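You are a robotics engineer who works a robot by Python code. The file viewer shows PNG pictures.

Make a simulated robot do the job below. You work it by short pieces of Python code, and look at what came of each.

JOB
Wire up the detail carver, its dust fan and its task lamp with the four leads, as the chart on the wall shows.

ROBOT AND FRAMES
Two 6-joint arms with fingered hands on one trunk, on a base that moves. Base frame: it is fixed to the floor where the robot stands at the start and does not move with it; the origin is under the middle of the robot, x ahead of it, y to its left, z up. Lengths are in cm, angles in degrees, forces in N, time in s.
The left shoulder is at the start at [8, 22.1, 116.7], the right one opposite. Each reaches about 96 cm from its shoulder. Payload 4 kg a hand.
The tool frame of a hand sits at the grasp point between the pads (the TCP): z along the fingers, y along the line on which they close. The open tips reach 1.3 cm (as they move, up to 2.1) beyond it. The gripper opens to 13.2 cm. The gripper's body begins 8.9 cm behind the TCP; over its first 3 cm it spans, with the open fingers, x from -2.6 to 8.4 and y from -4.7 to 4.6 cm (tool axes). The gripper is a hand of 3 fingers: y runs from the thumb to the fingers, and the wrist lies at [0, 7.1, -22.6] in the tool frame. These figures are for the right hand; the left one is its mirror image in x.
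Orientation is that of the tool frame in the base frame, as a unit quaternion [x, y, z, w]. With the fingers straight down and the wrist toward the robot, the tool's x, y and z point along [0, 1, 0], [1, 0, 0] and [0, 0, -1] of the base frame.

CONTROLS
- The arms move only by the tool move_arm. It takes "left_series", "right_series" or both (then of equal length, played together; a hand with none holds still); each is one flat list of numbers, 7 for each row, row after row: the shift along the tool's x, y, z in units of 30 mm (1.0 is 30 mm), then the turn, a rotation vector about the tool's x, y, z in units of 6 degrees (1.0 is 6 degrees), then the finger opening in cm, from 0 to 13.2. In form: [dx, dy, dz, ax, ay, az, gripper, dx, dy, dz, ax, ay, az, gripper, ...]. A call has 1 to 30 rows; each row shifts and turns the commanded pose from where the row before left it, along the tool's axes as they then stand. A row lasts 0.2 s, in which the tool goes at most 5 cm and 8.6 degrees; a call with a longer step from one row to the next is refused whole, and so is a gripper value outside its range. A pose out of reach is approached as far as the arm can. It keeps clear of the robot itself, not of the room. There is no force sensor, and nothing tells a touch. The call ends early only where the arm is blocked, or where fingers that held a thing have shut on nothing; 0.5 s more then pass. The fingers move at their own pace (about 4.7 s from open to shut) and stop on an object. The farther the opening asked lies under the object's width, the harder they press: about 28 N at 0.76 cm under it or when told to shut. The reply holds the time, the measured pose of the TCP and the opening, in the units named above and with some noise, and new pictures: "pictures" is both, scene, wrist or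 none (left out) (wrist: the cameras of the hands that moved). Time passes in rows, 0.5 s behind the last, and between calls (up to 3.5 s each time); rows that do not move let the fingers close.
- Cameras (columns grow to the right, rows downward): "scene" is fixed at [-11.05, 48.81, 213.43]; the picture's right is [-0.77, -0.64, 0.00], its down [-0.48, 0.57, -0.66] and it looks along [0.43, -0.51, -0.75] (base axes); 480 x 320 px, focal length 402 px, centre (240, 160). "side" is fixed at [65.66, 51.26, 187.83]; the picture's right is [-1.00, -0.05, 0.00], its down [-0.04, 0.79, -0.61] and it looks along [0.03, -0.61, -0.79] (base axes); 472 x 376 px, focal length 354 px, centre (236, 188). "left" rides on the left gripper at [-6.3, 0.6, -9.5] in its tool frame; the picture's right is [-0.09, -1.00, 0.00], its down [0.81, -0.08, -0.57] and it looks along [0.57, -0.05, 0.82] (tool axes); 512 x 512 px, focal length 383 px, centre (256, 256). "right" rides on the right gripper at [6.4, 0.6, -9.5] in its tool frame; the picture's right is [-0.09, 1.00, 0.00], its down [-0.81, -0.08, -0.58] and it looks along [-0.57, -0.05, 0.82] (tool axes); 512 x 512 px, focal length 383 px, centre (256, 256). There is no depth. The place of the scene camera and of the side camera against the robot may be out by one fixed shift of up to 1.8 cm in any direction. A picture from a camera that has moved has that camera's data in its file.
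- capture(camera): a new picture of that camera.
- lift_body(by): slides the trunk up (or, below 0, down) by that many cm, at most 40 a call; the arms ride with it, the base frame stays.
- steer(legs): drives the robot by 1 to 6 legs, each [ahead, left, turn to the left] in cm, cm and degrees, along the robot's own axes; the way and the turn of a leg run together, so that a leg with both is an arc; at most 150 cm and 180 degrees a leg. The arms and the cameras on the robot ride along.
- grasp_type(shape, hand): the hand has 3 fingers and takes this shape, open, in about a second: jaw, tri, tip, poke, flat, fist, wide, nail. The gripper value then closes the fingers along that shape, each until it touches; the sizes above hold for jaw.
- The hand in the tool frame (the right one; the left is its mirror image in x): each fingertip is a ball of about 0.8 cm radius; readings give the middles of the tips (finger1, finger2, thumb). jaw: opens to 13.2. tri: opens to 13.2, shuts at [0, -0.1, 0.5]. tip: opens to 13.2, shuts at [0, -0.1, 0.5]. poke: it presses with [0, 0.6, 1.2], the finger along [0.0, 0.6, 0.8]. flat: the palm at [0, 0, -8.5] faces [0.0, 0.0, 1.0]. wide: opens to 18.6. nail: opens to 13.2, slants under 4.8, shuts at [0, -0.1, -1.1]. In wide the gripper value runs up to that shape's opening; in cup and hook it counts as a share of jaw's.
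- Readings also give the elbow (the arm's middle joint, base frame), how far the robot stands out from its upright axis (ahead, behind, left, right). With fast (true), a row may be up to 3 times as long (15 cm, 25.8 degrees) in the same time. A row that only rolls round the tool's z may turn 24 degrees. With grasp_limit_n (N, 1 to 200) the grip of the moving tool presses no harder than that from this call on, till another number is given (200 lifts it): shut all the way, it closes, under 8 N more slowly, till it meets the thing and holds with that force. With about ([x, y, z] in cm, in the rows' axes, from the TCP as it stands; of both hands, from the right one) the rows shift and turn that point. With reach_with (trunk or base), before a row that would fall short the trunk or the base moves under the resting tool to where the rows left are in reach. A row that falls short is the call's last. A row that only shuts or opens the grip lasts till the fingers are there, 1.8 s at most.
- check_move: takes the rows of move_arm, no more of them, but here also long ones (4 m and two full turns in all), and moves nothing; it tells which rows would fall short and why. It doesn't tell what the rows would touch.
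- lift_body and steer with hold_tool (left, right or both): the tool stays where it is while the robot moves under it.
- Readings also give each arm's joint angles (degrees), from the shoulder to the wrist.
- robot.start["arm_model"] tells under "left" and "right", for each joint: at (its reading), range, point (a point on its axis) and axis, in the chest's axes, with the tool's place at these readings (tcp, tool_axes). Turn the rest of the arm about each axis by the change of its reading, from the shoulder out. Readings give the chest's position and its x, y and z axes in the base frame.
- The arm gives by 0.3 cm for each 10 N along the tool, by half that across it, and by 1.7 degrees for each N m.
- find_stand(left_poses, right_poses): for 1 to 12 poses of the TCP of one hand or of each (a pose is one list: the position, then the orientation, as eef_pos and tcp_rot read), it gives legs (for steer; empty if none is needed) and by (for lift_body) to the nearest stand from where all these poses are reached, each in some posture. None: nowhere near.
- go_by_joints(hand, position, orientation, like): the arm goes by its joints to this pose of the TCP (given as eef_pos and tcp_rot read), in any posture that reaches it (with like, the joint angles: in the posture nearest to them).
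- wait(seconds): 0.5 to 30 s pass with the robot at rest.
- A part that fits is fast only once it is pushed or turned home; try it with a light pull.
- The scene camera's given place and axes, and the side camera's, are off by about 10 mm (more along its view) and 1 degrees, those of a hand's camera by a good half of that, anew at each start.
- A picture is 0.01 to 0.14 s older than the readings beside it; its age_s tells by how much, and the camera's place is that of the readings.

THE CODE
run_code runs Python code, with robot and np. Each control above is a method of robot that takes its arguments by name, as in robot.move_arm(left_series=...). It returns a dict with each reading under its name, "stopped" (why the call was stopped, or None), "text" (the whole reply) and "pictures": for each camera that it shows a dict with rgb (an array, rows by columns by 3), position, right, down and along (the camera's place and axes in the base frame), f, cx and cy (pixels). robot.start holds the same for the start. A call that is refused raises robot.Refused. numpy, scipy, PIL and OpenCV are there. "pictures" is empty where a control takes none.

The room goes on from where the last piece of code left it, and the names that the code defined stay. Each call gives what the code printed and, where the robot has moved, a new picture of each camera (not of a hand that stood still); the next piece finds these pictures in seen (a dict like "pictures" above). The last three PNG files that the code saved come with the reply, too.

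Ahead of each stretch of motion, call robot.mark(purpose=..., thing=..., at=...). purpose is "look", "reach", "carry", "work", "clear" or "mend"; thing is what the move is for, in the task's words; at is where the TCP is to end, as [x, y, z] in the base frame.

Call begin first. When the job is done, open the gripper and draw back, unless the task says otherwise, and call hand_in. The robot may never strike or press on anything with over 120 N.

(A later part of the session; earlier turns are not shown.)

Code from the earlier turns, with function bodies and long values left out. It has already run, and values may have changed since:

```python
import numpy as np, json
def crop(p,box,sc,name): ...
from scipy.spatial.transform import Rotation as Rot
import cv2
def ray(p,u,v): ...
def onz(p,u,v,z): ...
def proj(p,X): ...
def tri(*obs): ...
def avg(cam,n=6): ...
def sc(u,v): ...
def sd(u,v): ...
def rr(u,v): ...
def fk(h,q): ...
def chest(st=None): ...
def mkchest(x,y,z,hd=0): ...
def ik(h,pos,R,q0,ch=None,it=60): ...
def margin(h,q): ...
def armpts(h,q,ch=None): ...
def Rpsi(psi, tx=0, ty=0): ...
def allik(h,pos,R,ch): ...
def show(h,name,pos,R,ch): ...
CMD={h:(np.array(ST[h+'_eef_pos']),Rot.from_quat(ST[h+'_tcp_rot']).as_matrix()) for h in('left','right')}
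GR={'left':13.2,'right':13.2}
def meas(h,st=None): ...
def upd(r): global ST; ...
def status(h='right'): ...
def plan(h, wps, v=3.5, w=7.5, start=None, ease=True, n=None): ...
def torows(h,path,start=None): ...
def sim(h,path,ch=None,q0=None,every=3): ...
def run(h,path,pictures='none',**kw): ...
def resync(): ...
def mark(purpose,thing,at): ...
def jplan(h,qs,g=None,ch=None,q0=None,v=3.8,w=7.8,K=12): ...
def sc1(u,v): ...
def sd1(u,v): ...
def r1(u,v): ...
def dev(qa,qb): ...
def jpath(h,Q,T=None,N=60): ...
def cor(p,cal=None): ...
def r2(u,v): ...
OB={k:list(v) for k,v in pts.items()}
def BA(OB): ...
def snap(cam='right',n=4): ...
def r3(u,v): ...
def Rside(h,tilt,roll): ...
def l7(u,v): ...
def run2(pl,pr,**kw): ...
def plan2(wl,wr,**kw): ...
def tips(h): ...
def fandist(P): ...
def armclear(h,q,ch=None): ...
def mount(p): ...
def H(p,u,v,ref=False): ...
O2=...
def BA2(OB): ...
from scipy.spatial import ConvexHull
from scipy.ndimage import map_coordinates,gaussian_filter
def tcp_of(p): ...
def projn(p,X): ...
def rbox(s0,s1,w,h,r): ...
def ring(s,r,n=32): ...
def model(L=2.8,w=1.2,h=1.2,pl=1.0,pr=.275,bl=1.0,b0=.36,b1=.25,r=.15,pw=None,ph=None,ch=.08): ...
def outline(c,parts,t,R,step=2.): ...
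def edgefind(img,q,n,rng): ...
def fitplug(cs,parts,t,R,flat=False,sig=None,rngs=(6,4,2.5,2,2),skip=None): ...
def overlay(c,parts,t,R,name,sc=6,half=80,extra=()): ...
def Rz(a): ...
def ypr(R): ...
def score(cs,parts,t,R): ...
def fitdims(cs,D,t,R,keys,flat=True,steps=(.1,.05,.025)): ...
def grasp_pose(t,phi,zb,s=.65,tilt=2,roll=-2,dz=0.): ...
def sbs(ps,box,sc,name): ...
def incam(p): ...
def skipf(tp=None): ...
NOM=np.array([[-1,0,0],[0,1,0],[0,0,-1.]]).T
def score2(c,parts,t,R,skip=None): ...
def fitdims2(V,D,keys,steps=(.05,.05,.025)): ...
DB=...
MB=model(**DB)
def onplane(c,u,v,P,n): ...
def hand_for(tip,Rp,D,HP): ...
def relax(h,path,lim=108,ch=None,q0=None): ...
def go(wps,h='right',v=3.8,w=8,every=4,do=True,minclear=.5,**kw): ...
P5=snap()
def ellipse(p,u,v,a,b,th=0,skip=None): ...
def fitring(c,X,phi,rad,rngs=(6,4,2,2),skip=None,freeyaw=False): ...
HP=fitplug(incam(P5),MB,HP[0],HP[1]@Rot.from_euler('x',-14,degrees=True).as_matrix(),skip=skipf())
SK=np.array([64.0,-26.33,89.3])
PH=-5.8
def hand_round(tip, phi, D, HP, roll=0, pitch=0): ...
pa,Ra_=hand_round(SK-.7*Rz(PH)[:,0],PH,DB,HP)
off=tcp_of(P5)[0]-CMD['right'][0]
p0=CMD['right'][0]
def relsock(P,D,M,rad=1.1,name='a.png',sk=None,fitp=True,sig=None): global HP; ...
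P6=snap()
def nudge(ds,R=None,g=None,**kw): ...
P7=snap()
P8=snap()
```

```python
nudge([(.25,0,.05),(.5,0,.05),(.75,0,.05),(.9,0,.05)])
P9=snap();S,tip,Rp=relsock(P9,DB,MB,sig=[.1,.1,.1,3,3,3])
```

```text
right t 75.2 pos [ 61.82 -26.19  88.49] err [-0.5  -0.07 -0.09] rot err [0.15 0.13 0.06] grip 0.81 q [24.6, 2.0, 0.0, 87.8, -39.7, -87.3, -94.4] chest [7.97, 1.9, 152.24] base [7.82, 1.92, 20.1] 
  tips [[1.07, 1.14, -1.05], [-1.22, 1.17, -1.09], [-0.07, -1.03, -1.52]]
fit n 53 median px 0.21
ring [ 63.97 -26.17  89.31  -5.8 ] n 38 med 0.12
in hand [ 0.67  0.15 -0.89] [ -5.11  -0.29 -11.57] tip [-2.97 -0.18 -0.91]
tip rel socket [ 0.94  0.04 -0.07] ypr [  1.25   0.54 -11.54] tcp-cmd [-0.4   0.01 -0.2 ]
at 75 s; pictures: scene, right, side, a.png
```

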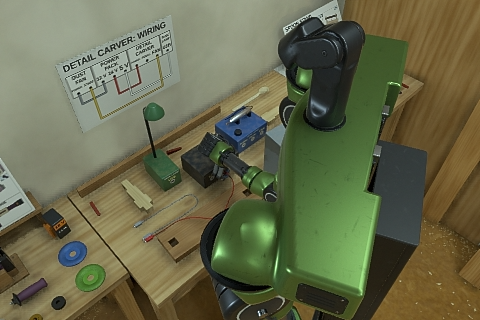

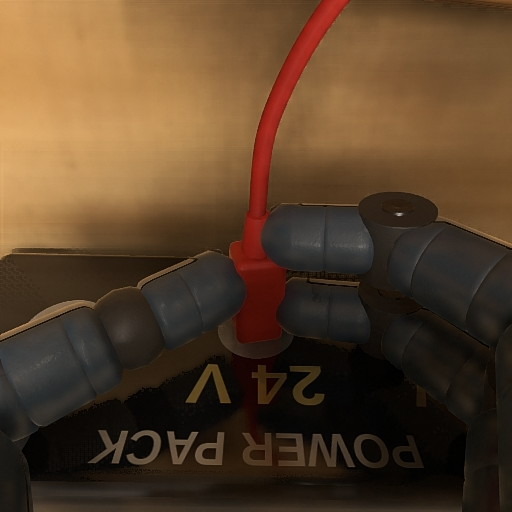

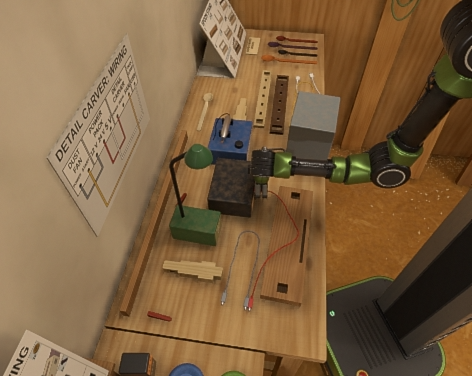

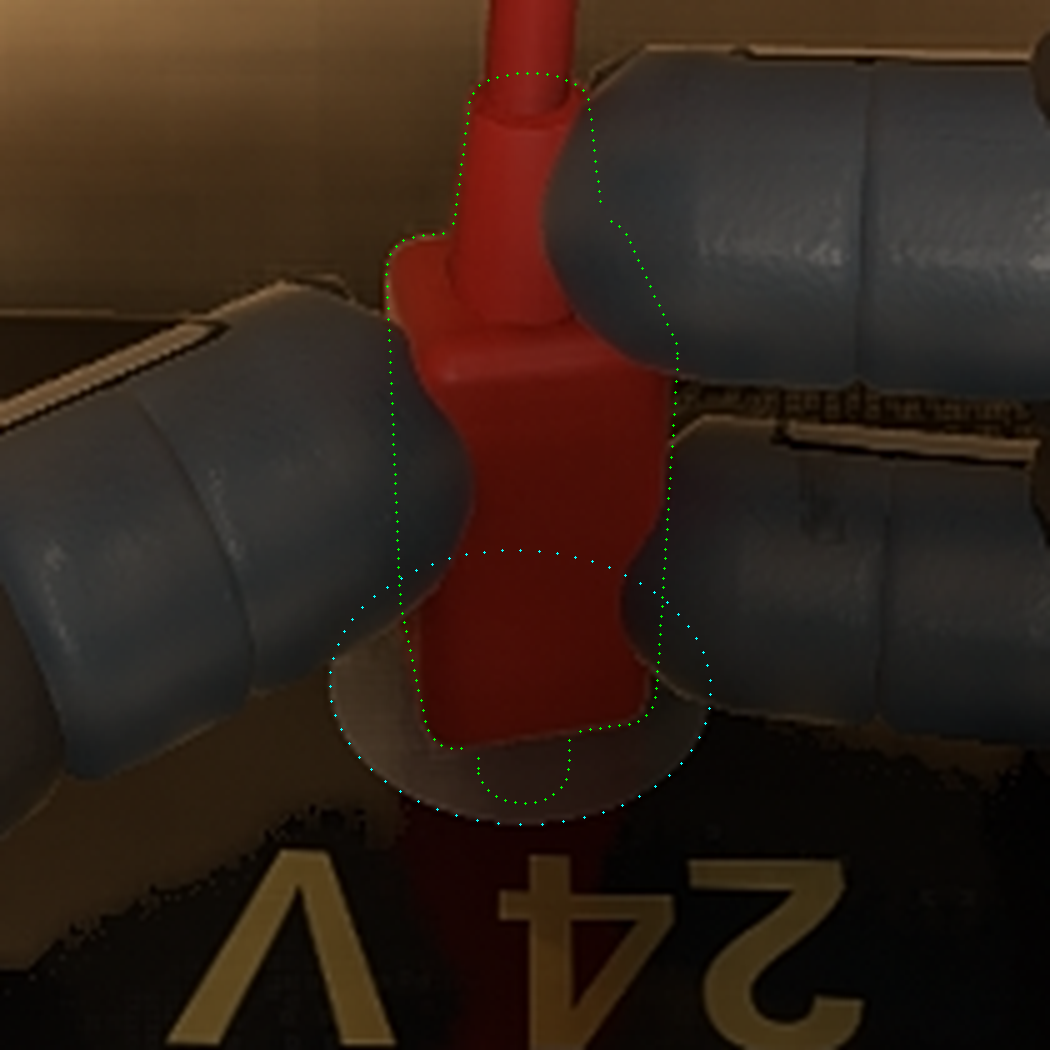

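```python
nudge([(.15,0,0),(.28,0,0)])
P10=snap();S,tip,Rp=relsock(P10,DB,MB,sig=[.1,.1,.1,3,3,3])
mark('work','red lead, light pull on the first plug',CMD['right'][0]-.95*Rz(PH)[:,0])
nudge([(-.4,0,0),(-.75,0,0),(-.95,0,0)])
P11=snap();S,tip,Rp=relsock(P11,DB,MB,sig=[.1,.1,.1,3,3,3])
def bright(ps,box,sc,name,g=.6):
    sbs([dict(rgb=(255*(p['rgb']/255.)**g).astype(np.uint8)) for p in ps],box,sc,name)
bright([P9,P10,P11],(205,280,305,380),5,'a.png')
```

```text
right t 75.9 pos [ 61.85 -26.18  88.48] err [-0.75 -0.03 -0.1 ] rot err [ 0.14  0.13 -0.05] grip 0.8 q [24.6, 2.3, 0.0, 87.5, -39.7, -87.3, -94.4] chest [7.83, 2.07, 152.2] base [7.82, 1.92, 20.1] 
  tips [[1.07, 1.14, -1.05], [-1.22, 1.17, -1.09], [-0.07, -1.03, -1.52]]
fit n 50 median px 0.24
ring [ 63.98 -26.16  89.29  -5.8 ] n 37 med 0.09
in hand [ 0.69  0.16 -0.89] [ -5.46  -0.68 -11.13] tip [-2.94 -0.19 -0.93]
tip rel socket [ 0.93  0.04 -0.05] ypr [  0.87   0.24 -11.11] tcp-cmd [-0.65  0.03 -0.22]
right t 76.7 pos [ 61.78 -26.17  88.48] err [ 0.12 -0.12 -0.1 ] rot err [ 0.15 -0.21 -0.05] grip 0.8 q [24.5, 1.5, 0.0, 88.6, -39.7, -87.2, -94.2] chest [8.25, 1.93, 152.05] base [7.85, 1.92, 20.1] 
  tips [[1.07, 1.14, -1.05], [-1.22, 1.17, -1.09], [-0.07, -1.03, -1.52]]
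fit n 54 median px 0.2
ring [ 63.98 -26.24  89.27  -5.8 ] n 40 med 0.06
in hand [ 0.62  0.15 -0.9 ] [ -5.44  -0.3  -11.35] tip [-3.01 -0.2  -0.92]
tip rel socket [ 0.94  0.05 -0.06] ypr [  0.9    0.36 -11.33] tcp-cmd [ 0.25 -0.04 -0.25]
at 77 s; pictures: scene, side, a.png
```

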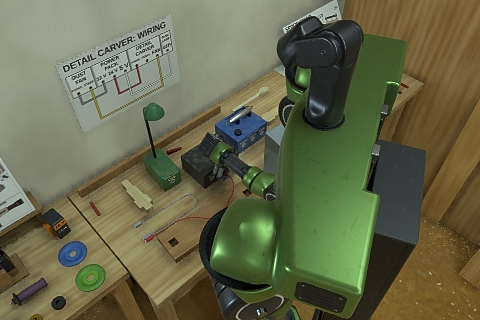

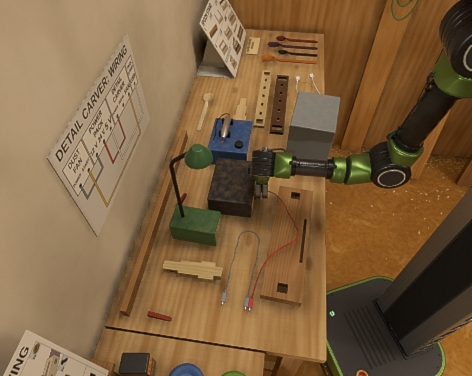

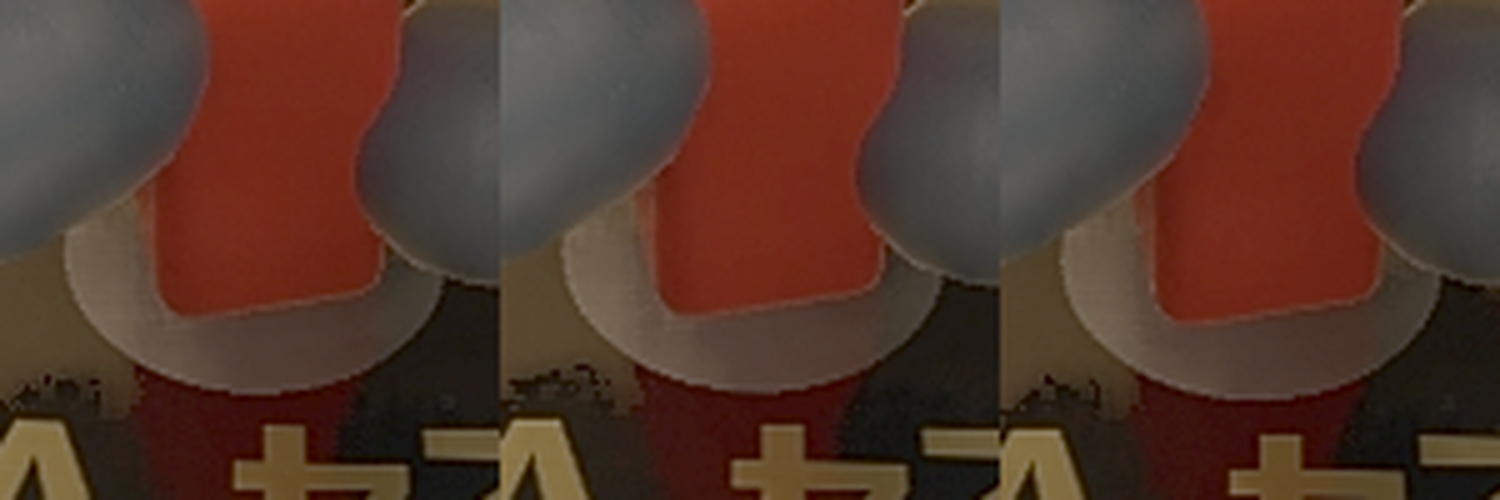

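```python
S24=np.array([63.98,-26.23,89.31])
mark('clear','red lead, first plug',CMD['right'][0]+[-2,0,8])
nudge([(.2,-.03,-.08)],g=2.8)
P12=snap()
p0,R0_=CMD['right']
mark('reach','red lead, second plug',(61,-4,99))
go([(p0+[-.5,0,2.5],R0_),(p0+[-2.5,4,8],Rpsi(105)),((59,-8,99),Rpsi(160))])
P13=snap();crop(P13,(0,0,512,512),2,'a.png');D13=snap('side');S13=snap('scene');crop(D13,(205,170,325,330),6,'b.png');crop(S13,(125,160,265,270),7,'c.png')
```

```text
right t 77.9 pos [ 61.77 -26.24  88.51] err [-0.08 -0.14  0.01] rot err [ 0.15 -0.1  -0.05] grip 2.88 q [24.6, 1.7, 0.0, 88.4, -39.7, -87.3, -94.3] chest [8.16, 2.0, 152.18] base [7.82, 1.92, 20.1] 
  tips [[1.21, 2.26, -1.11], [-1.15, 2.19, -1.11], [-0.01, -2.42, -1.2]]
0 [ 61.5 -26.1  90.3] [ 24.   1.   0.  92. -40. -90. -96.] e 0.0 m 25 elb [ 28. -16. 115.] wr [ 62. -19. 113.]
4 [ 59.2 -18.5  97.6] [  13.   -7.    0.  113.  -37.  -89. -117.] e 0.0 m 26 elb [ 22. -16. 115.] wr [ 56. -12. 120.]
8 [ 59.  -10.8  98.9] [   3.   -9.    0.  117.  -29.  -80. -134.] e 0.0 m 30 elb [ 21. -17. 115.] wr [ 53.  -7. 121.]
10 [59. -8. 99.] [   0.  -10.    0.  118.  -25.  -77. -141.] e 0.0 m 29 elb [ 21. -17. 115.] wr [ 52.  -6. 122.]
rows 11 margin 22.6 arm-fan 12.4 every row is in reach
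right t 80.6 pos [58.97 -7.84 99.01] err [-0.03  0.16  0.01] rot err [-0.28 -0.2   0.05] grip 2.88 q [0.0, -9.9, 0.0, 117.9, -25.3, -76.4, -141.1] chest [8.05, 1.96, 152.12] base [7.83, 1.92, 20.1] 
  tips [[1.21, 2.26, -1.11], [-1.15, 2.19, -1.11], [-0.01, -2.42, -1.2]]
at 81 s; pictures: scene, right, side, a.png, b.png, c.png
```

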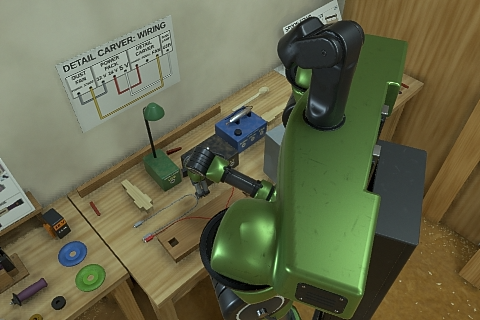

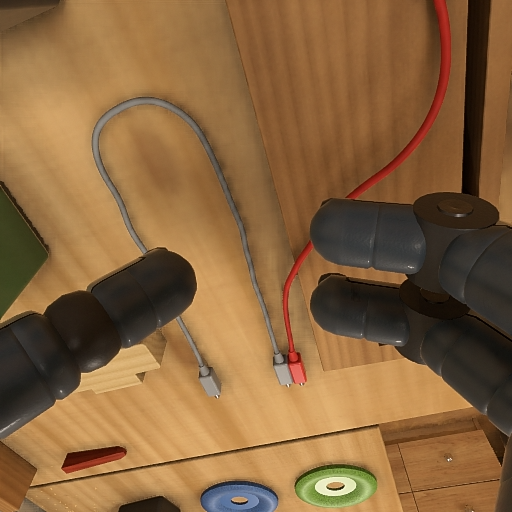

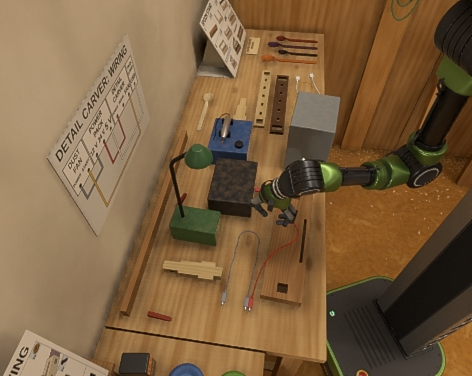

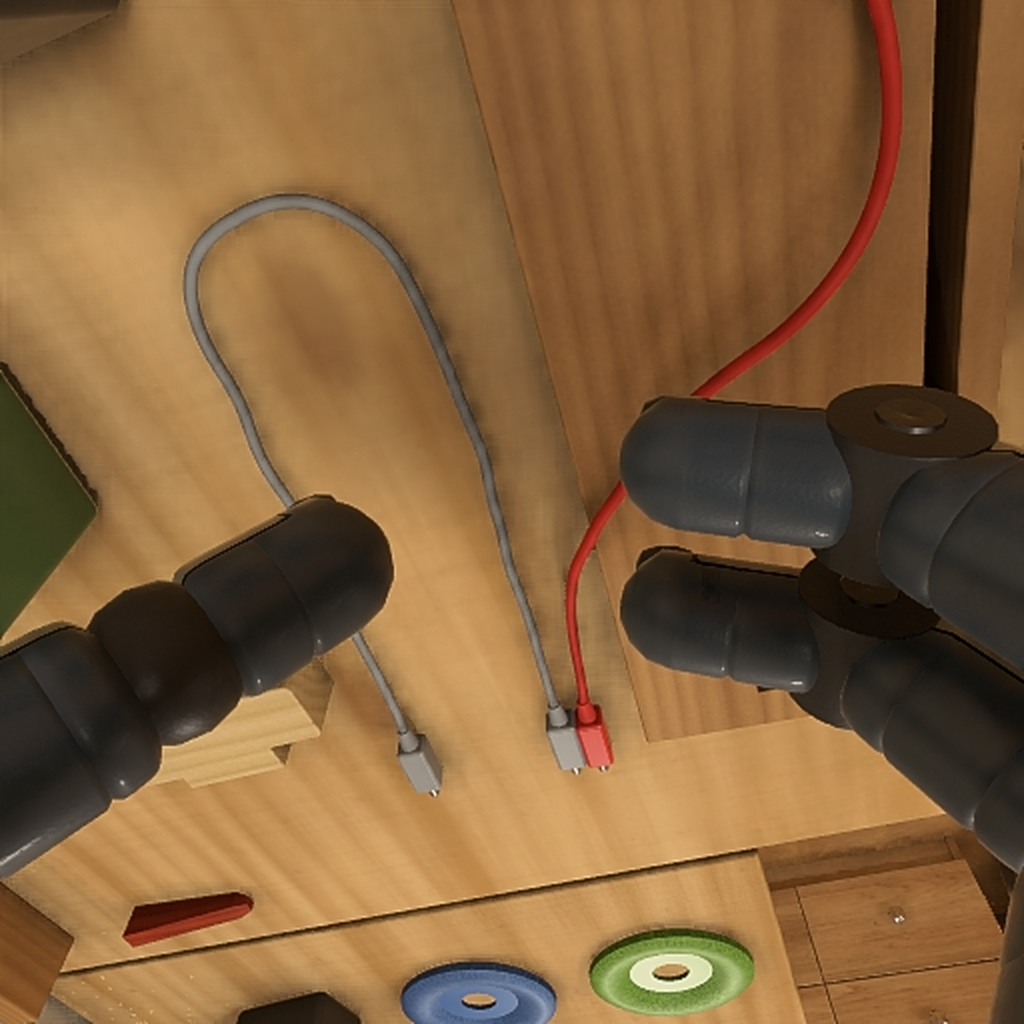

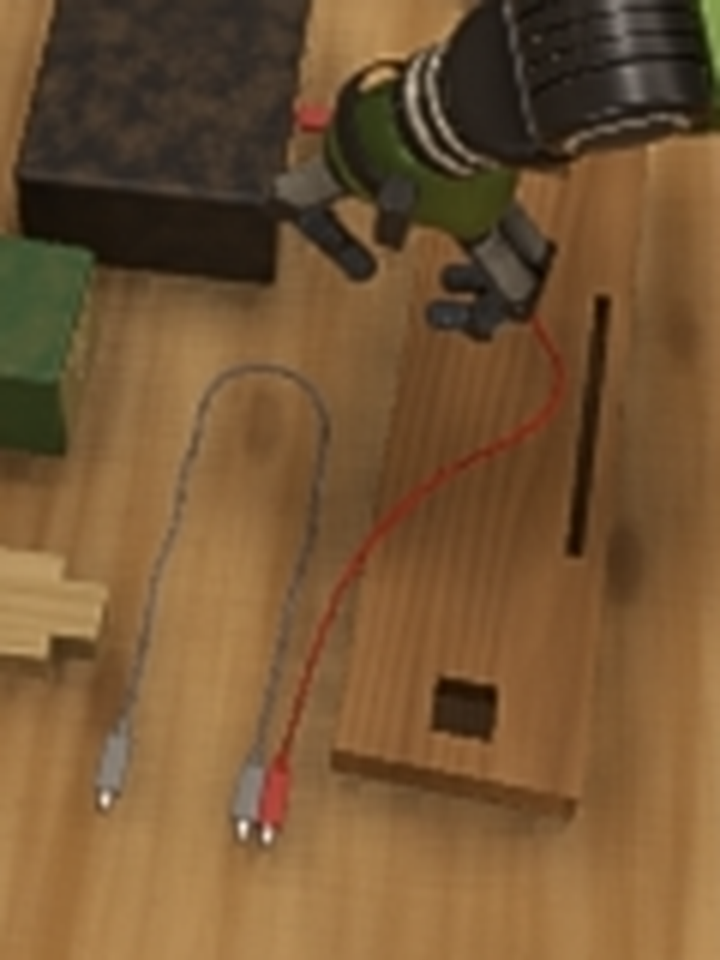

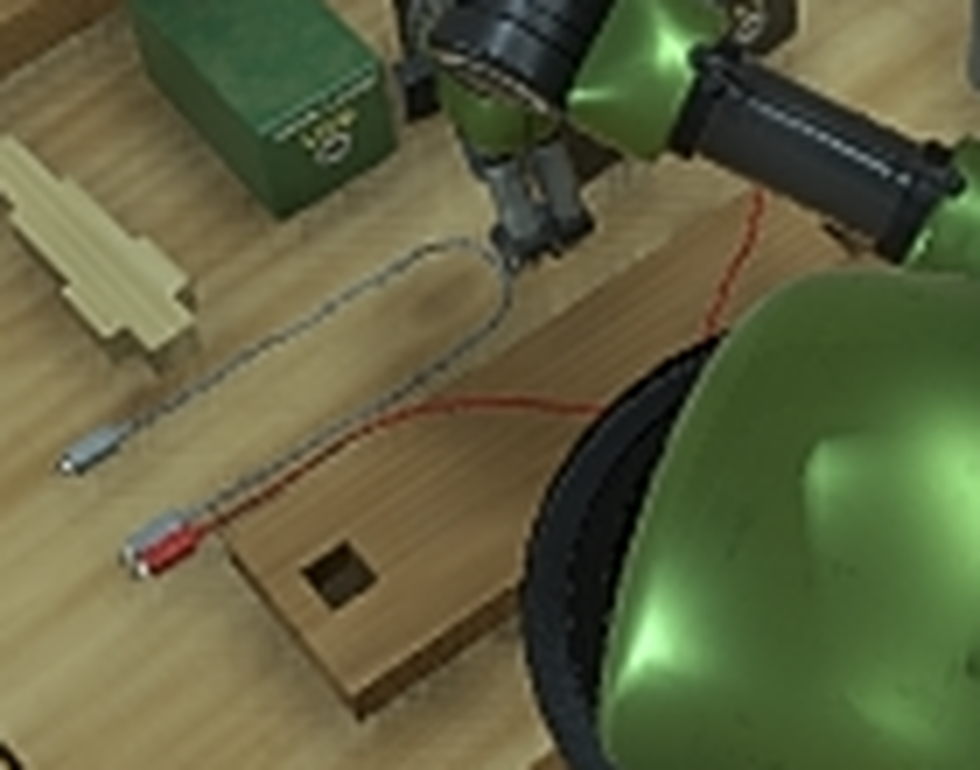

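```python
W=BA(OB);W2=BA2(O2)
from scipy.interpolate import splprep,splev
def curve(pts,n=300):
    tck,u=splprep(np.array(pts,float).T,s=0,k=2);return np.array(splev(np.linspace(0,1,n),tck)).T
sdc=curve([(536,320),(556,360),(560,390),(540,422),(490,450),(430,487),(380,533),(340,598),(310,675),(286,750)])/6+[205,170]
scc=curve([(605,411),(550,406),(490,400),(420,408),(360,430),(300,467),(240,508),(195,535)])/7+[125,160]
c=cor(P13)
def match(c,u,v,c2,cv):
    zs=np.linspace(84,96,241);X=np.array([onz(c,u,v,z) for z in zs]);U=projn(c2,X);d=np.linalg.norm(U[:,None]-cv[None],axis=2).min(1);return X[d.argmin()]
hc=curve([(881,0),(891,90),(880,190),(848,265),(790,330),(710,388),(660,440),(618,495),(585,550),(572,605),(576,660),(585,705)],23)/2
img=gaussian_filter(P13['rgb'].astype(float),(.5,.5,0))
for i in range(1,22):
    q=hc[i];T=hc[i+1]-hc[i-1];n=np.array([T[1],-T[0]])/np.linalg.norm(T);w0=6-i*.15
    w=2*w0+edgefind(img,q+w0*n,n,2.5)[0]+edgefind(img,q-w0*n,-n,2.5)[0]
    a=ray(c,*(q+w/2*n))[1];b=ray(c,*(q-w/2*n))[1];o,d=ray(c,*q)
    print(q.round(),match(c,*q,cor(D13),sdc),match(c,*q,cor(S13),scc),o+d*.45/np.linalg.norm(a-b))
print(onz(c,594/2,742/2,85.65),onz(c,566/2,745/2,85.65),onz(c,419/2,768/2,85.65),onz(c,646/2,742/2,88.2))
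```

```text
{'scene': array([ 0.21, -0.05, -0.69,  0.44, -0.85, -0.33]), 'side': array([ 0.02, -1.06,  0.33, -0.02, -0.58,  0.63]), 'right': array([ 0.19,  0.1 ,  0.96,  0.4 ,  0.03, -0.67]), 'left': array([-0.19, -0.06,  0.2 , -0.16, -0.15, -0.51])} 0.8326153094415625
[ 0.05 -0.07  0.72  0.33  0.16 -0.5 ] [-0.12  0.02 -0.04 -0.23 -0.43 -0.61] 0.9837345153387071 sd [0.03 0.04 0.08 0.08 0.08 0.07 0.24 0.17 0.11 0.34 0.42 0.24] tips [ 0.19 -0.93  0.29 -0.19 -0.88  1.35 -0.46 -0.96  0.74 -0.54 -0.5   1.05]
[444.  19.] [50.6  -9.82 91.3 ] [49.7  -9.27 88.75] [48.52 -8.54 85.39]
[445.  37.] [51.32 -9.69 93.25] [49.86 -8.62 89.05] [49.1  -8.06 86.89]
[445.  56.] [50.05 -7.96 89.3 ] [50.05 -7.96 89.3 ] [49.28 -7.3  87.05]
[444.  74.] [50.31 -7.31 89.55] [50.31 -7.31 89.55] [49.56 -6.56 87.3 ]
[441.  93.] [50.65 -6.7  89.8 ] [50.65 -6.7  89.8 ] [49.95 -5.88 87.58]
[435. 111.] [51.06 -6.1  89.95] [51.08 -6.12 90.  ] [50.42 -5.22 87.8 ]
[427. 128.] [51.57 -5.56 90.1 ] [51.59 -5.6  90.2 ] [50.97 -4.59 87.93]
[416. 143.] [52.15 -5.06 90.15] [52.19 -5.13 90.3 ] [51.84 -4.45 88.87]
[404. 157.] [52.84 -4.67 90.2 ] [52.85 -4.69 90.25] [52.36 -3.48 87.82]
[390. 169.] [53.57 -4.29 90.1 ] [53.58 -4.31 90.15] [53.26 -3.28 88.15]
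[374. 180.] [54.36 -3.93 89.85] [54.37 -3.95 89.9 ] [54.21 -3.21 88.49]
[359. 191.] [55.2  -3.51 89.55] [55.21 -3.59 89.7 ] [55.03 -2.13 87.  ]
[345. 203.] [56.06 -3.01 89.35] [56.06 -3.12 89.55] [56.11 -4.64 92.24]
[333. 217.] [56.94 -2.37 89.15] [56.93 -2.52 89.4 ] [56.9  -3.11 90.41]
[321. 231.] [57.85 -1.66 89.  ] [57.83 -1.82 89.25] [59.16  8.87 72.15]
[310. 247.] [58.82 -0.76 88.7 ] [58.79 -0.93 88.95] [59.16  1.02 86.01]
[299. 262.] [59.88  0.4  88.2 ] [59.83  0.18 88.5 ] [61.44  6.56 79.45]
[291. 279.] [61.05  2.1  87.3 ] [60.88  1.53 88.05] [61.59  3.89 84.94]
[287. 297.] [62.37  4.8  85.7 ] [61.95  3.52 87.25] [62.54  5.31 85.08]
[286. 316.] [63.64  8.1  84.  ] [62.92  5.98 86.35] [63.43  7.48 84.69]
[289. 334.] [64.19 10.01 84.25] [63.73  8.61 85.65] [64.27 10.22 84.03]
[64.79 13.2  85.65] [65.99 12.88 85.65] [72.73 11.6  85.65] [61.97 10.97 88.2 ]
at 81 s; pictures: none, as the robot has not moved
```

```python
pc=np.array([56.6,-2.7,88.05]);Rc_=Rpsi(126,-2,0)
mark('reach','red lead, cord near the wedged plug',pc)
go([(pc+[.2,-.5,3.5],Rc_),(pc,Rc_,2.4)],v=2.2,every=0)
P14=snap();crop(P14,(130,130,400,400),3,'a.png')
```

```text
rows 7 margin 23.6 arm-fan 18.4 every row is in reach
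right t 83.1 pos [56.52 -2.65 88.11] err [-0.08  0.05  0.06] rot err [ 0.09 -0.14 -0.  ] grip 2.37 q [-11.8, -4.9, 0.0, 95.2, -37.9, -87.4, -93.4] chest [8.04, 1.99, 152.12] base [7.83, 1.92, 20.1] 
  tips [[1.18, 2.02, -1.01], [-1.18, 2.0, -0.98], [-0.1, -2.17, -1.22]]
at 83 s; pictures: scene, right, side, a.png
```

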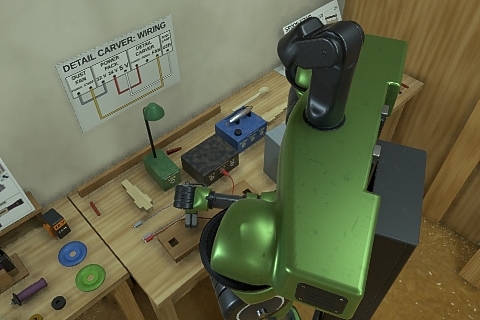

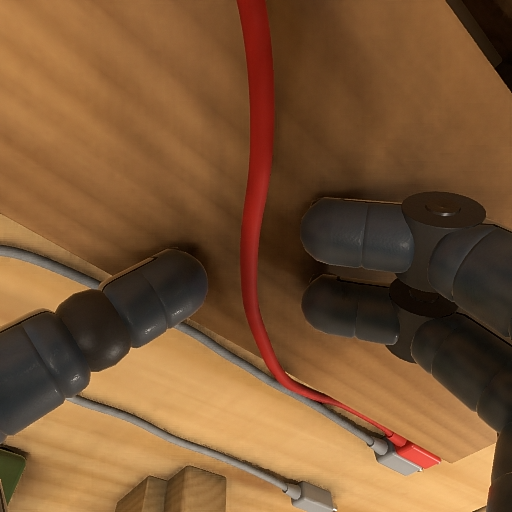

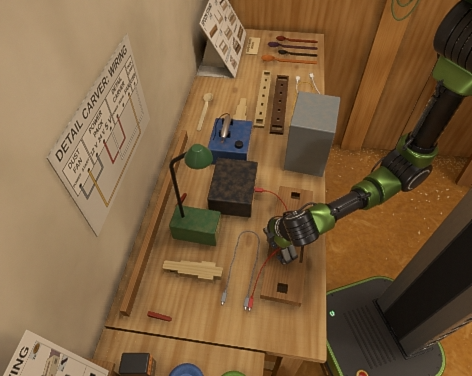

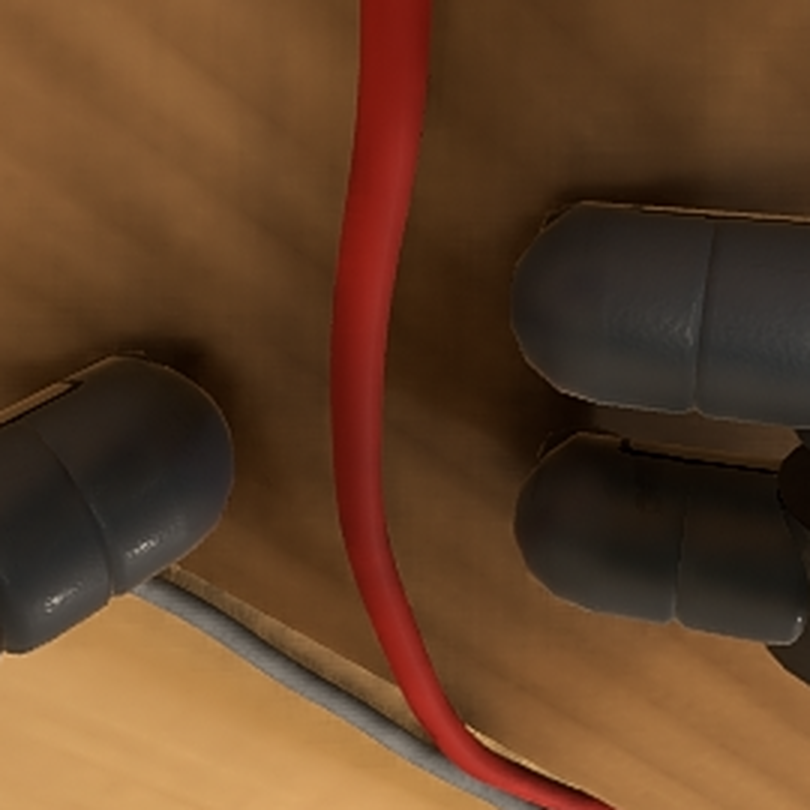

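```python
run('right',[(pc,Rc_,0),(pc,Rc_,0),(pc,Rc_,0)],grasp_limit_n=10)
P15=snap()
mark('carry','red lead, second plug onto the board',(51,-13,89.5))
go([(pc+[0,.3,3],Rc_),((56.5,-1,97),Rpsi(145,0,-8)),((54.5,-2.5,102),Rpsi(165,0,-8))],v=2.2,every=0)
P16=snap();D16=snap('side');S16=snap('scene');crop(D16,(205,170,325,330),5,'b.png');crop(S16,(125,160,265,270),6,'c.png');crop(P15,(130,130,400,400),2,'a.png')
```

```text
right t 85.1 pos [56.53 -2.81 87.97] err [-0.07 -0.11 -0.08] rot err [ 0.09 -0.14 -0.  ] grip 0.0 q [-11.6, -4.8, 0.0, 95.1, -37.9, -87.3, -93.5] chest [8.06, 1.98, 152.12] base [7.83, 1.92, 20.1] 
  tips [[1.16, 0.29, -1.12], [-1.17, 0.67, -0.95], [0.04, -0.61, -1.21]]
rows 8 margin 19.8 arm-fan 19.2 every row is in reach
right t 87.3 pos [ 54.39  -2.69 102.09] err [-0.11 -0.19  0.09] rot err [ 0.16 -0.12  0.09] grip 0.0 q [-7.3, -15.8, 0.0, 127.7, -21.3, -76.8, -136.5] chest [8.03, 1.94, 152.12] base [7.83, 1.92, 20.1] 
  tips [[1.16, 0.29, -1.12], [-1.17, 0.67, -0.95], [0.02, -0.53, -1.2]]
at 88 s; pictures: scene, right, side, b.png, c.png, a.png
```

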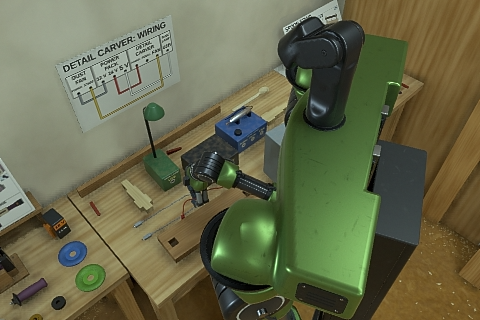

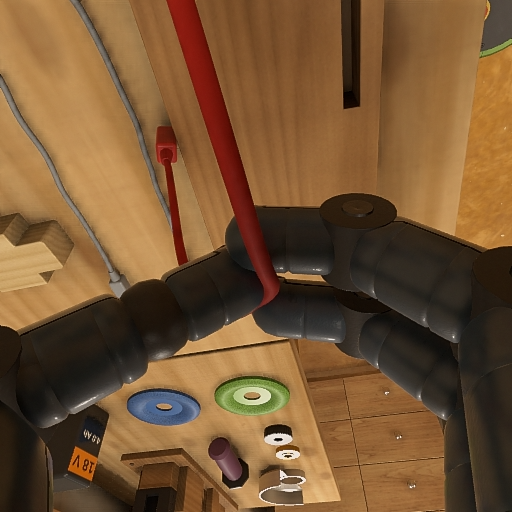

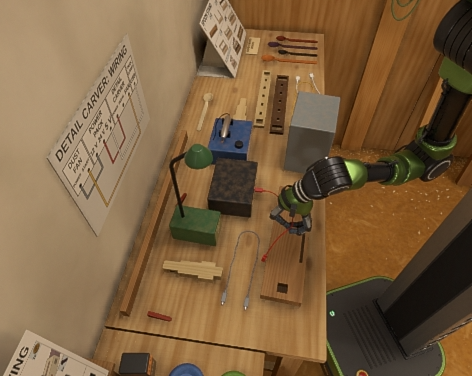

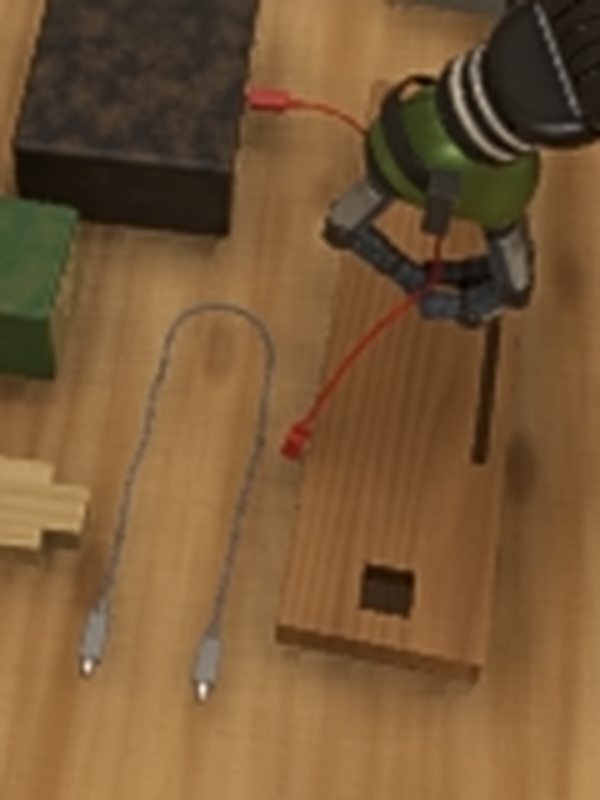

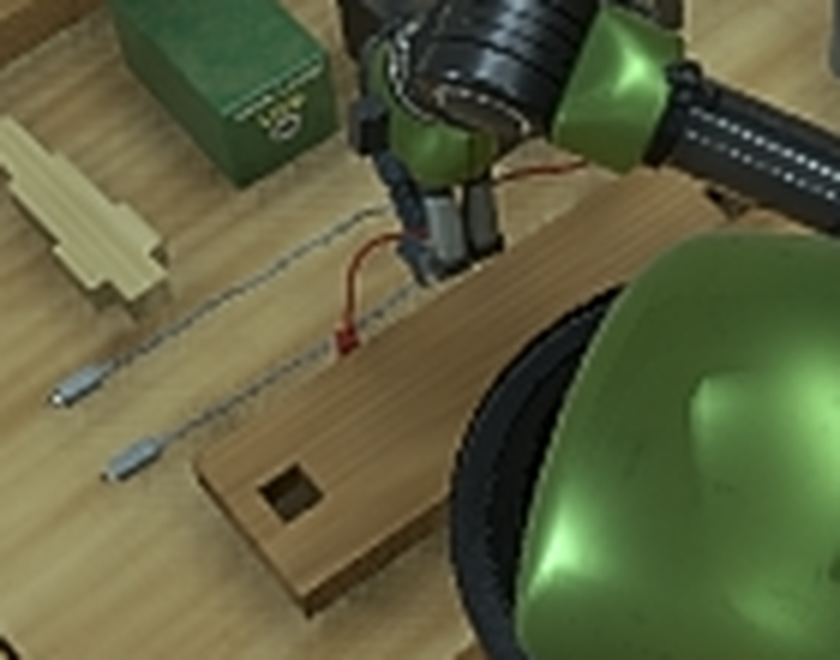

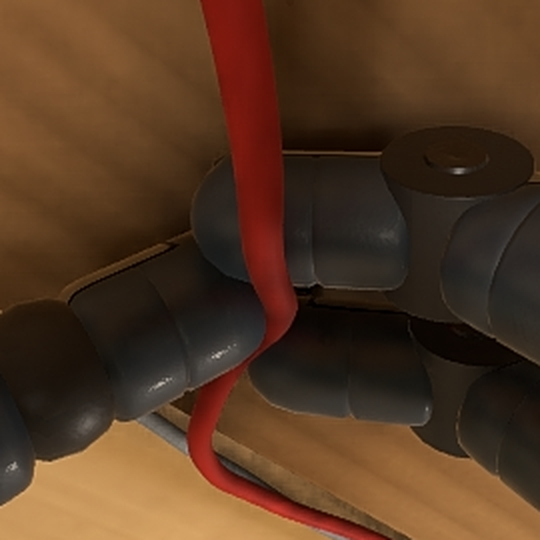

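```python
print(tri((cor(P16),166,143),(cor(D16),205+294/5,170+443/5),(cor(S16),125+347/6,160+340/6)))
print(tri((cor(P16),168,165),(cor(D16),205+304/5,170+422/5),(cor(S16),125+349/6,160+322/6)))
crop(P16,(126,100,206,280),5,'a.png')
```

```text
(array([60.99, -0.75, 87.42]), [0.09127805711591015, 0.22854714732045694, 0.23137517188419618])
(array([60.4 , -0.68, 90.21]), [0.03956427006374139, 0.1173045793411699, 0.1356513605261973])
at 88 s; pictures: a.png
```

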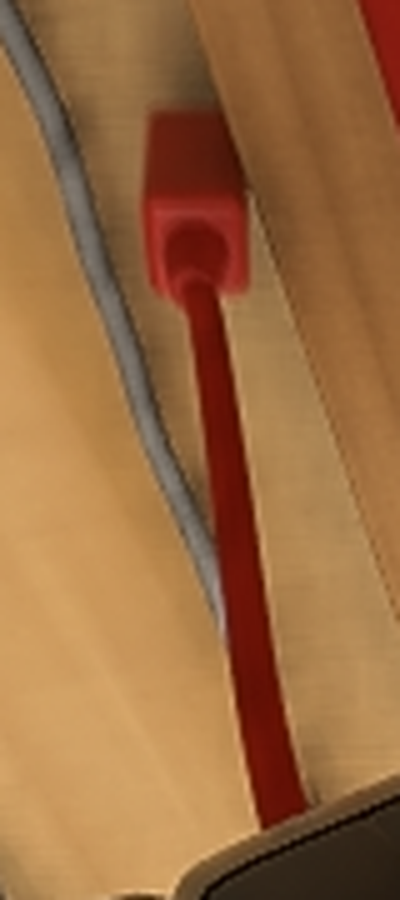

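```python
mark('carry','red lead, second plug onto the board',(51,-16,90))
go([((54,-1.5,106.5),),((51.7,.5,106.5),Rpsi(172,0,-8)),((51.7,-1,104),),((51.5,-7,100.5),Rpsi(170,0,-5)),((51.2,-13,95),Rpsi(164,0,-2)),((51,-16.5,90),Rpsi(158,0,0))],v=2.2,every=3)
P17=snap();D17=snap('side');crop(D17,(205,170,325,330),5,'b.png');crop(P17,(0,0,512,512),2,'a.png')
```

```text
0 [ 54.5  -2.4 103.6] [  -8.  -14.    0.  129.  -21.  -80. -137.] e 0.0 m 18 elb [ 18. -19. 115.] wr [ 47.  -4. 126.]
3 [ 51.7   0.5 106.5] [ -14.  -14.    0.  134.  -21.  -85. -139.] e 0.0 m 13 elb [ 18. -19. 115.] wr [ 44.  -2. 129.]
6 [ 51.6  -3.6 102.3] [  -7.  -20.    0.  131.  -19.  -76. -142.] e 0.0 m 16 elb [ 15. -20. 116.] wr [ 44.  -5. 125.]
9 [51.4 -9.  98.9] [   2.  -24.    0.  129.  -17.  -69. -147.] e 0.0 m 18 elb [ 12. -20. 116.] wr [ 44.  -9. 121.]
12 [ 51.2 -13.5  94.4] [   9.  -25.    0.  122.  -18.  -61. -148.] e 0.0 m 24 elb [ 10. -19. 117.] wr [ 44. -12. 117.]
15 [ 51.  -16.5  90. ] [  14.  -25.    0.  115.  -22.  -55. -145.] e 0.0 m 27 elb [ 10. -18. 117.] wr [ 44. -14. 113.]
rows 16 margin 12.6 arm-fan 16.8 every row is in reach
right t 91.6 pos [ 51.17 -16.76  89.8 ] err [ 0.17 -0.26 -0.2 ] rot err [ 0.13 -0.19 -0.17] grip 0.0 q [14.5, -25.4, 0.0, 114.6, -21.5, -54.3, -145.2] chest [8.01, 1.83, 152.24] base [7.83, 1.92, 20.1] 
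  tips [[1.16, 0.29, -1.12], [-1.17, 0.67, -0.95], [-0.01, -0.53, -1.29]]
at 92 s; pictures: scene, right, side, b.png, a.png
```

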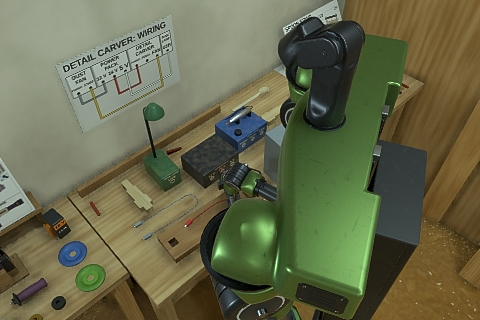

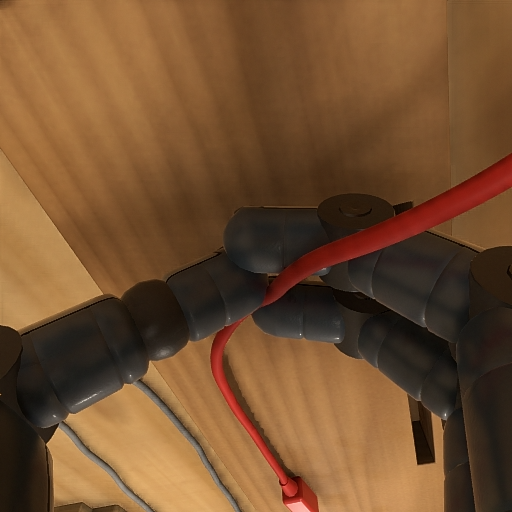

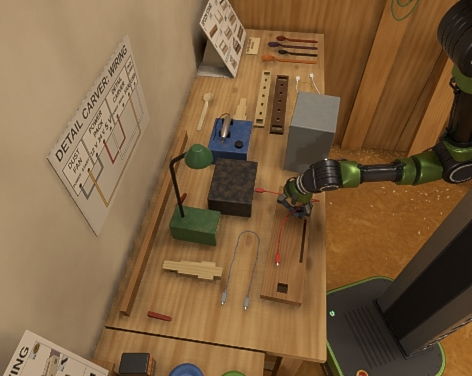

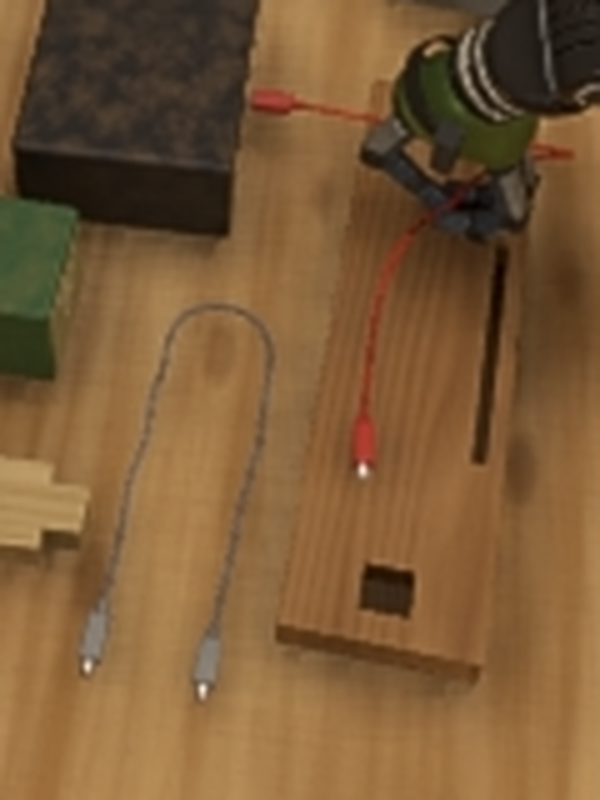

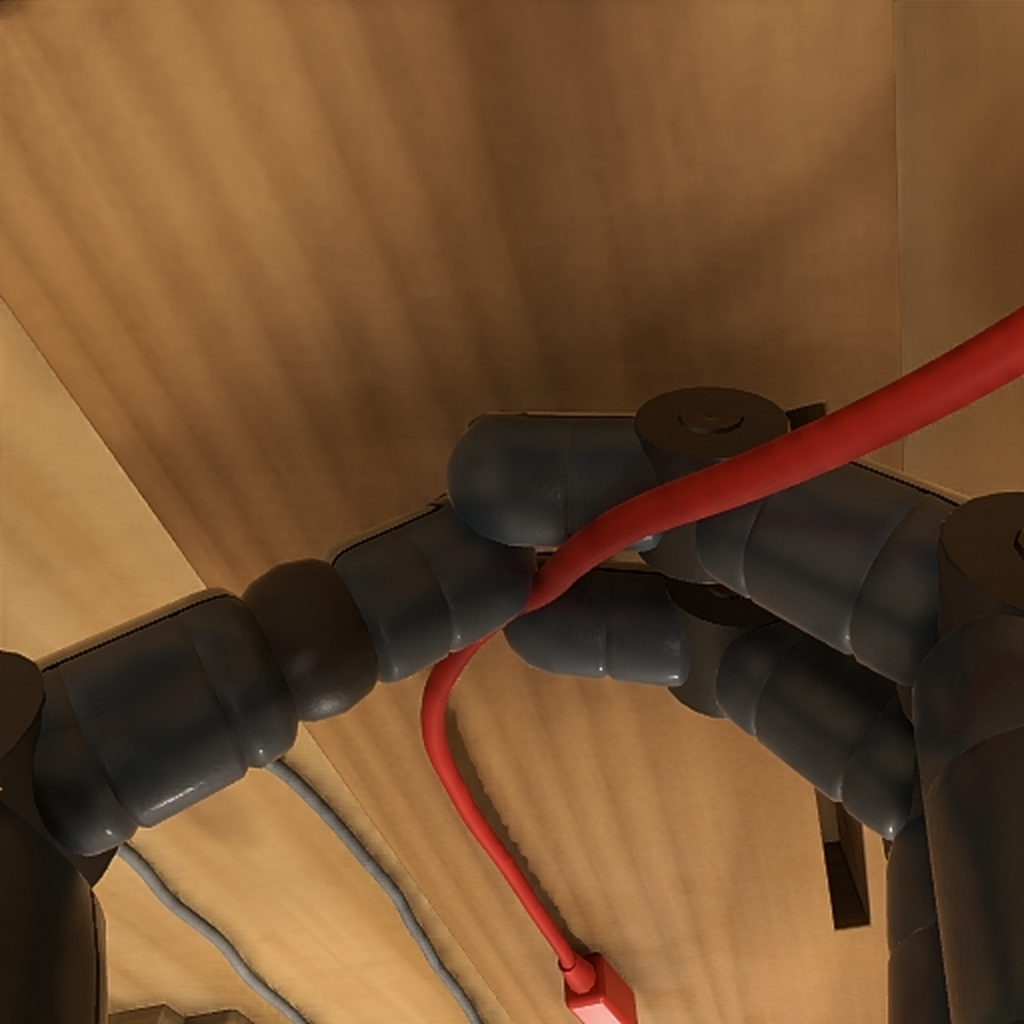

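```python
print(onz(cor(P17),301,500,88.85))
p0,R0_=CMD['right']
mark('clear','red lead, cord',(53.5,-11,91.5))
run('right',[(p0,R0_,4.2)]+plan('right',[((52.2,-14,90.2),Rpsi(150),4.2),((53.8,-11,92),Rpsi(158),4.2)],v=1.8)[0:0])
go([((52.2,-14,90.2),Rpsi(152)),((53.8,-11,92),Rpsi(158))],v=1.8,every=0)
P18=snap();crop(P18,(0,0,512,512),2,'a.png')
```

```text
[56.69  0.01 88.85]
right t 92.6 pos [ 51.17 -16.74  89.81] err [ 0.17 -0.24 -0.19] rot err [ 0.13 -0.19 -0.17] grip 4.14 q [14.4, -25.4, 0.0, 114.6, -21.6, -54.3, -145.1] chest [8.02, 1.82, 152.24] base [7.83, 1.92, 20.1] 
  tips [[1.24, 2.92, -1.17], [-1.18, 2.88, -1.01], [0.08, -2.98, -1.13]]
rows 5 margin 31.9 arm-fan 17.8 every row is in reach
right t 94.2 pos [ 53.87 -10.97  91.81] err [ 0.07  0.03 -0.19] rot err [-0.1  -0.06 -0.02] grip 4.2 q [2.3, -19.5, 0.0, 114.0, -27.2, -64.3, -135.0] chest [8.04, 1.83, 152.24] base [7.83, 1.92, 20.1] 
  tips [[1.24, 2.92, -1.17], [-1.18, 2.88, -1.01], [0.08, -2.98, -1.13]]
at 94 s; pictures: scene, right, side, a.png
```

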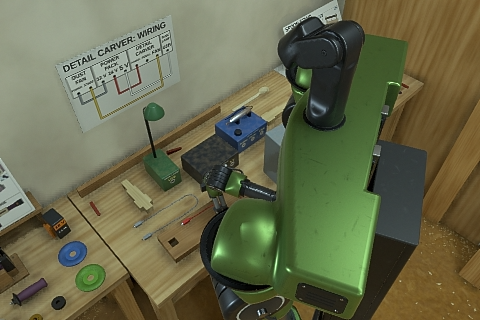

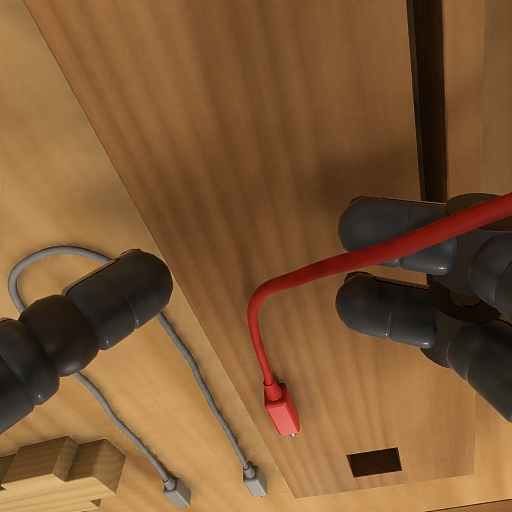

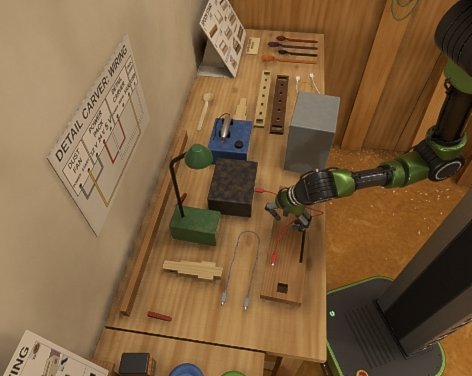

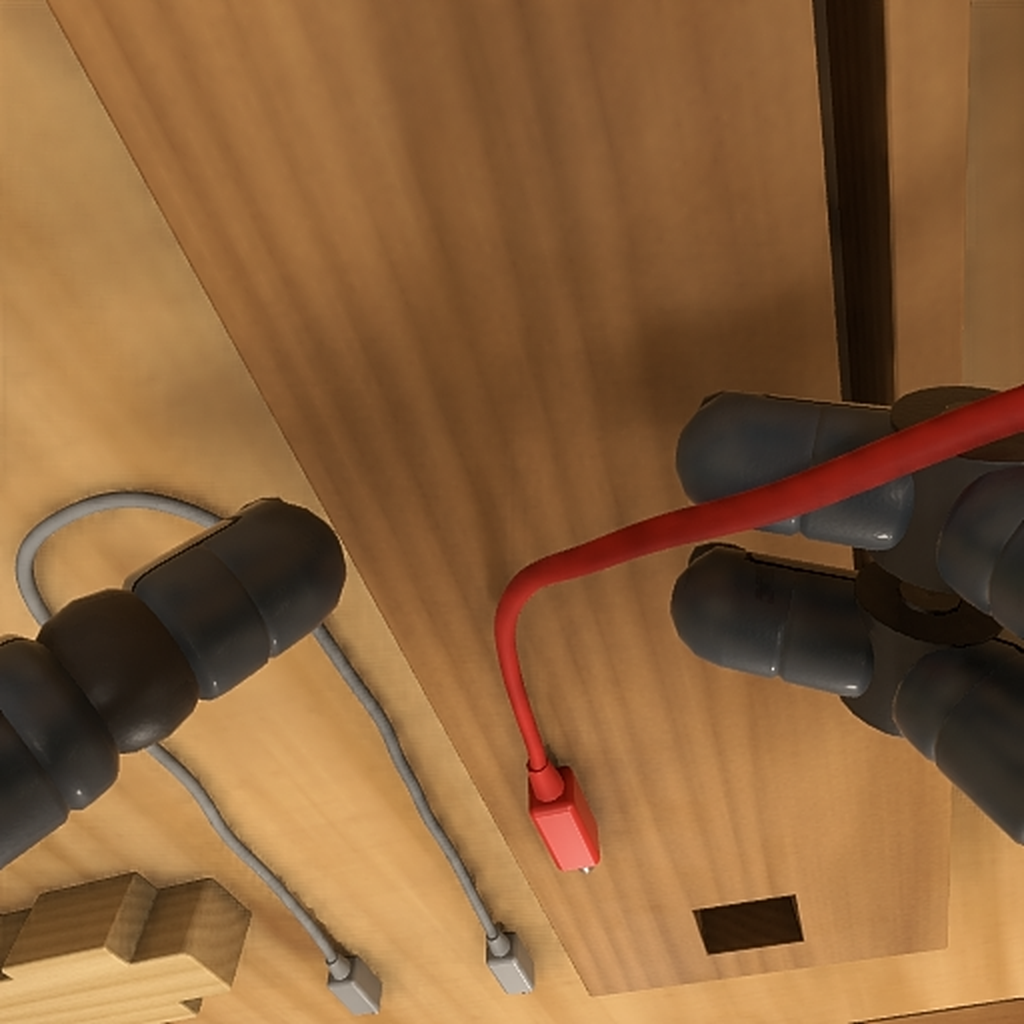

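```python
mark('clear','red lead, cord',(53,-9,91))
pr=plan('right',[((53,-9,91),Rpsi(132,-10),8.5)],w=4.5);sim('right',pr,every=0);run('right',pr)
P19=snap();crop(P19,(0,0,512,512),2,'a.png')
```

```text
right t 96.3 pos [53.2  -9.09 91.  ] err [ 0.2  -0.09  0.  ] rot err [-0.08 -0.2   0.25] grip 8.41 q [1.8, -13.4, 0.0, 109.1, -27.6, -83.2, -113.5] chest [8.13, 2.12, 152.2] base [7.83, 1.92, 20.1] 
  tips [[1.26, 5.0, 0.47], [-1.18, 4.97, 0.44], [0.01, -5.2, 0.42]]
at 96 s; pictures: scene, right, side, a.png
```

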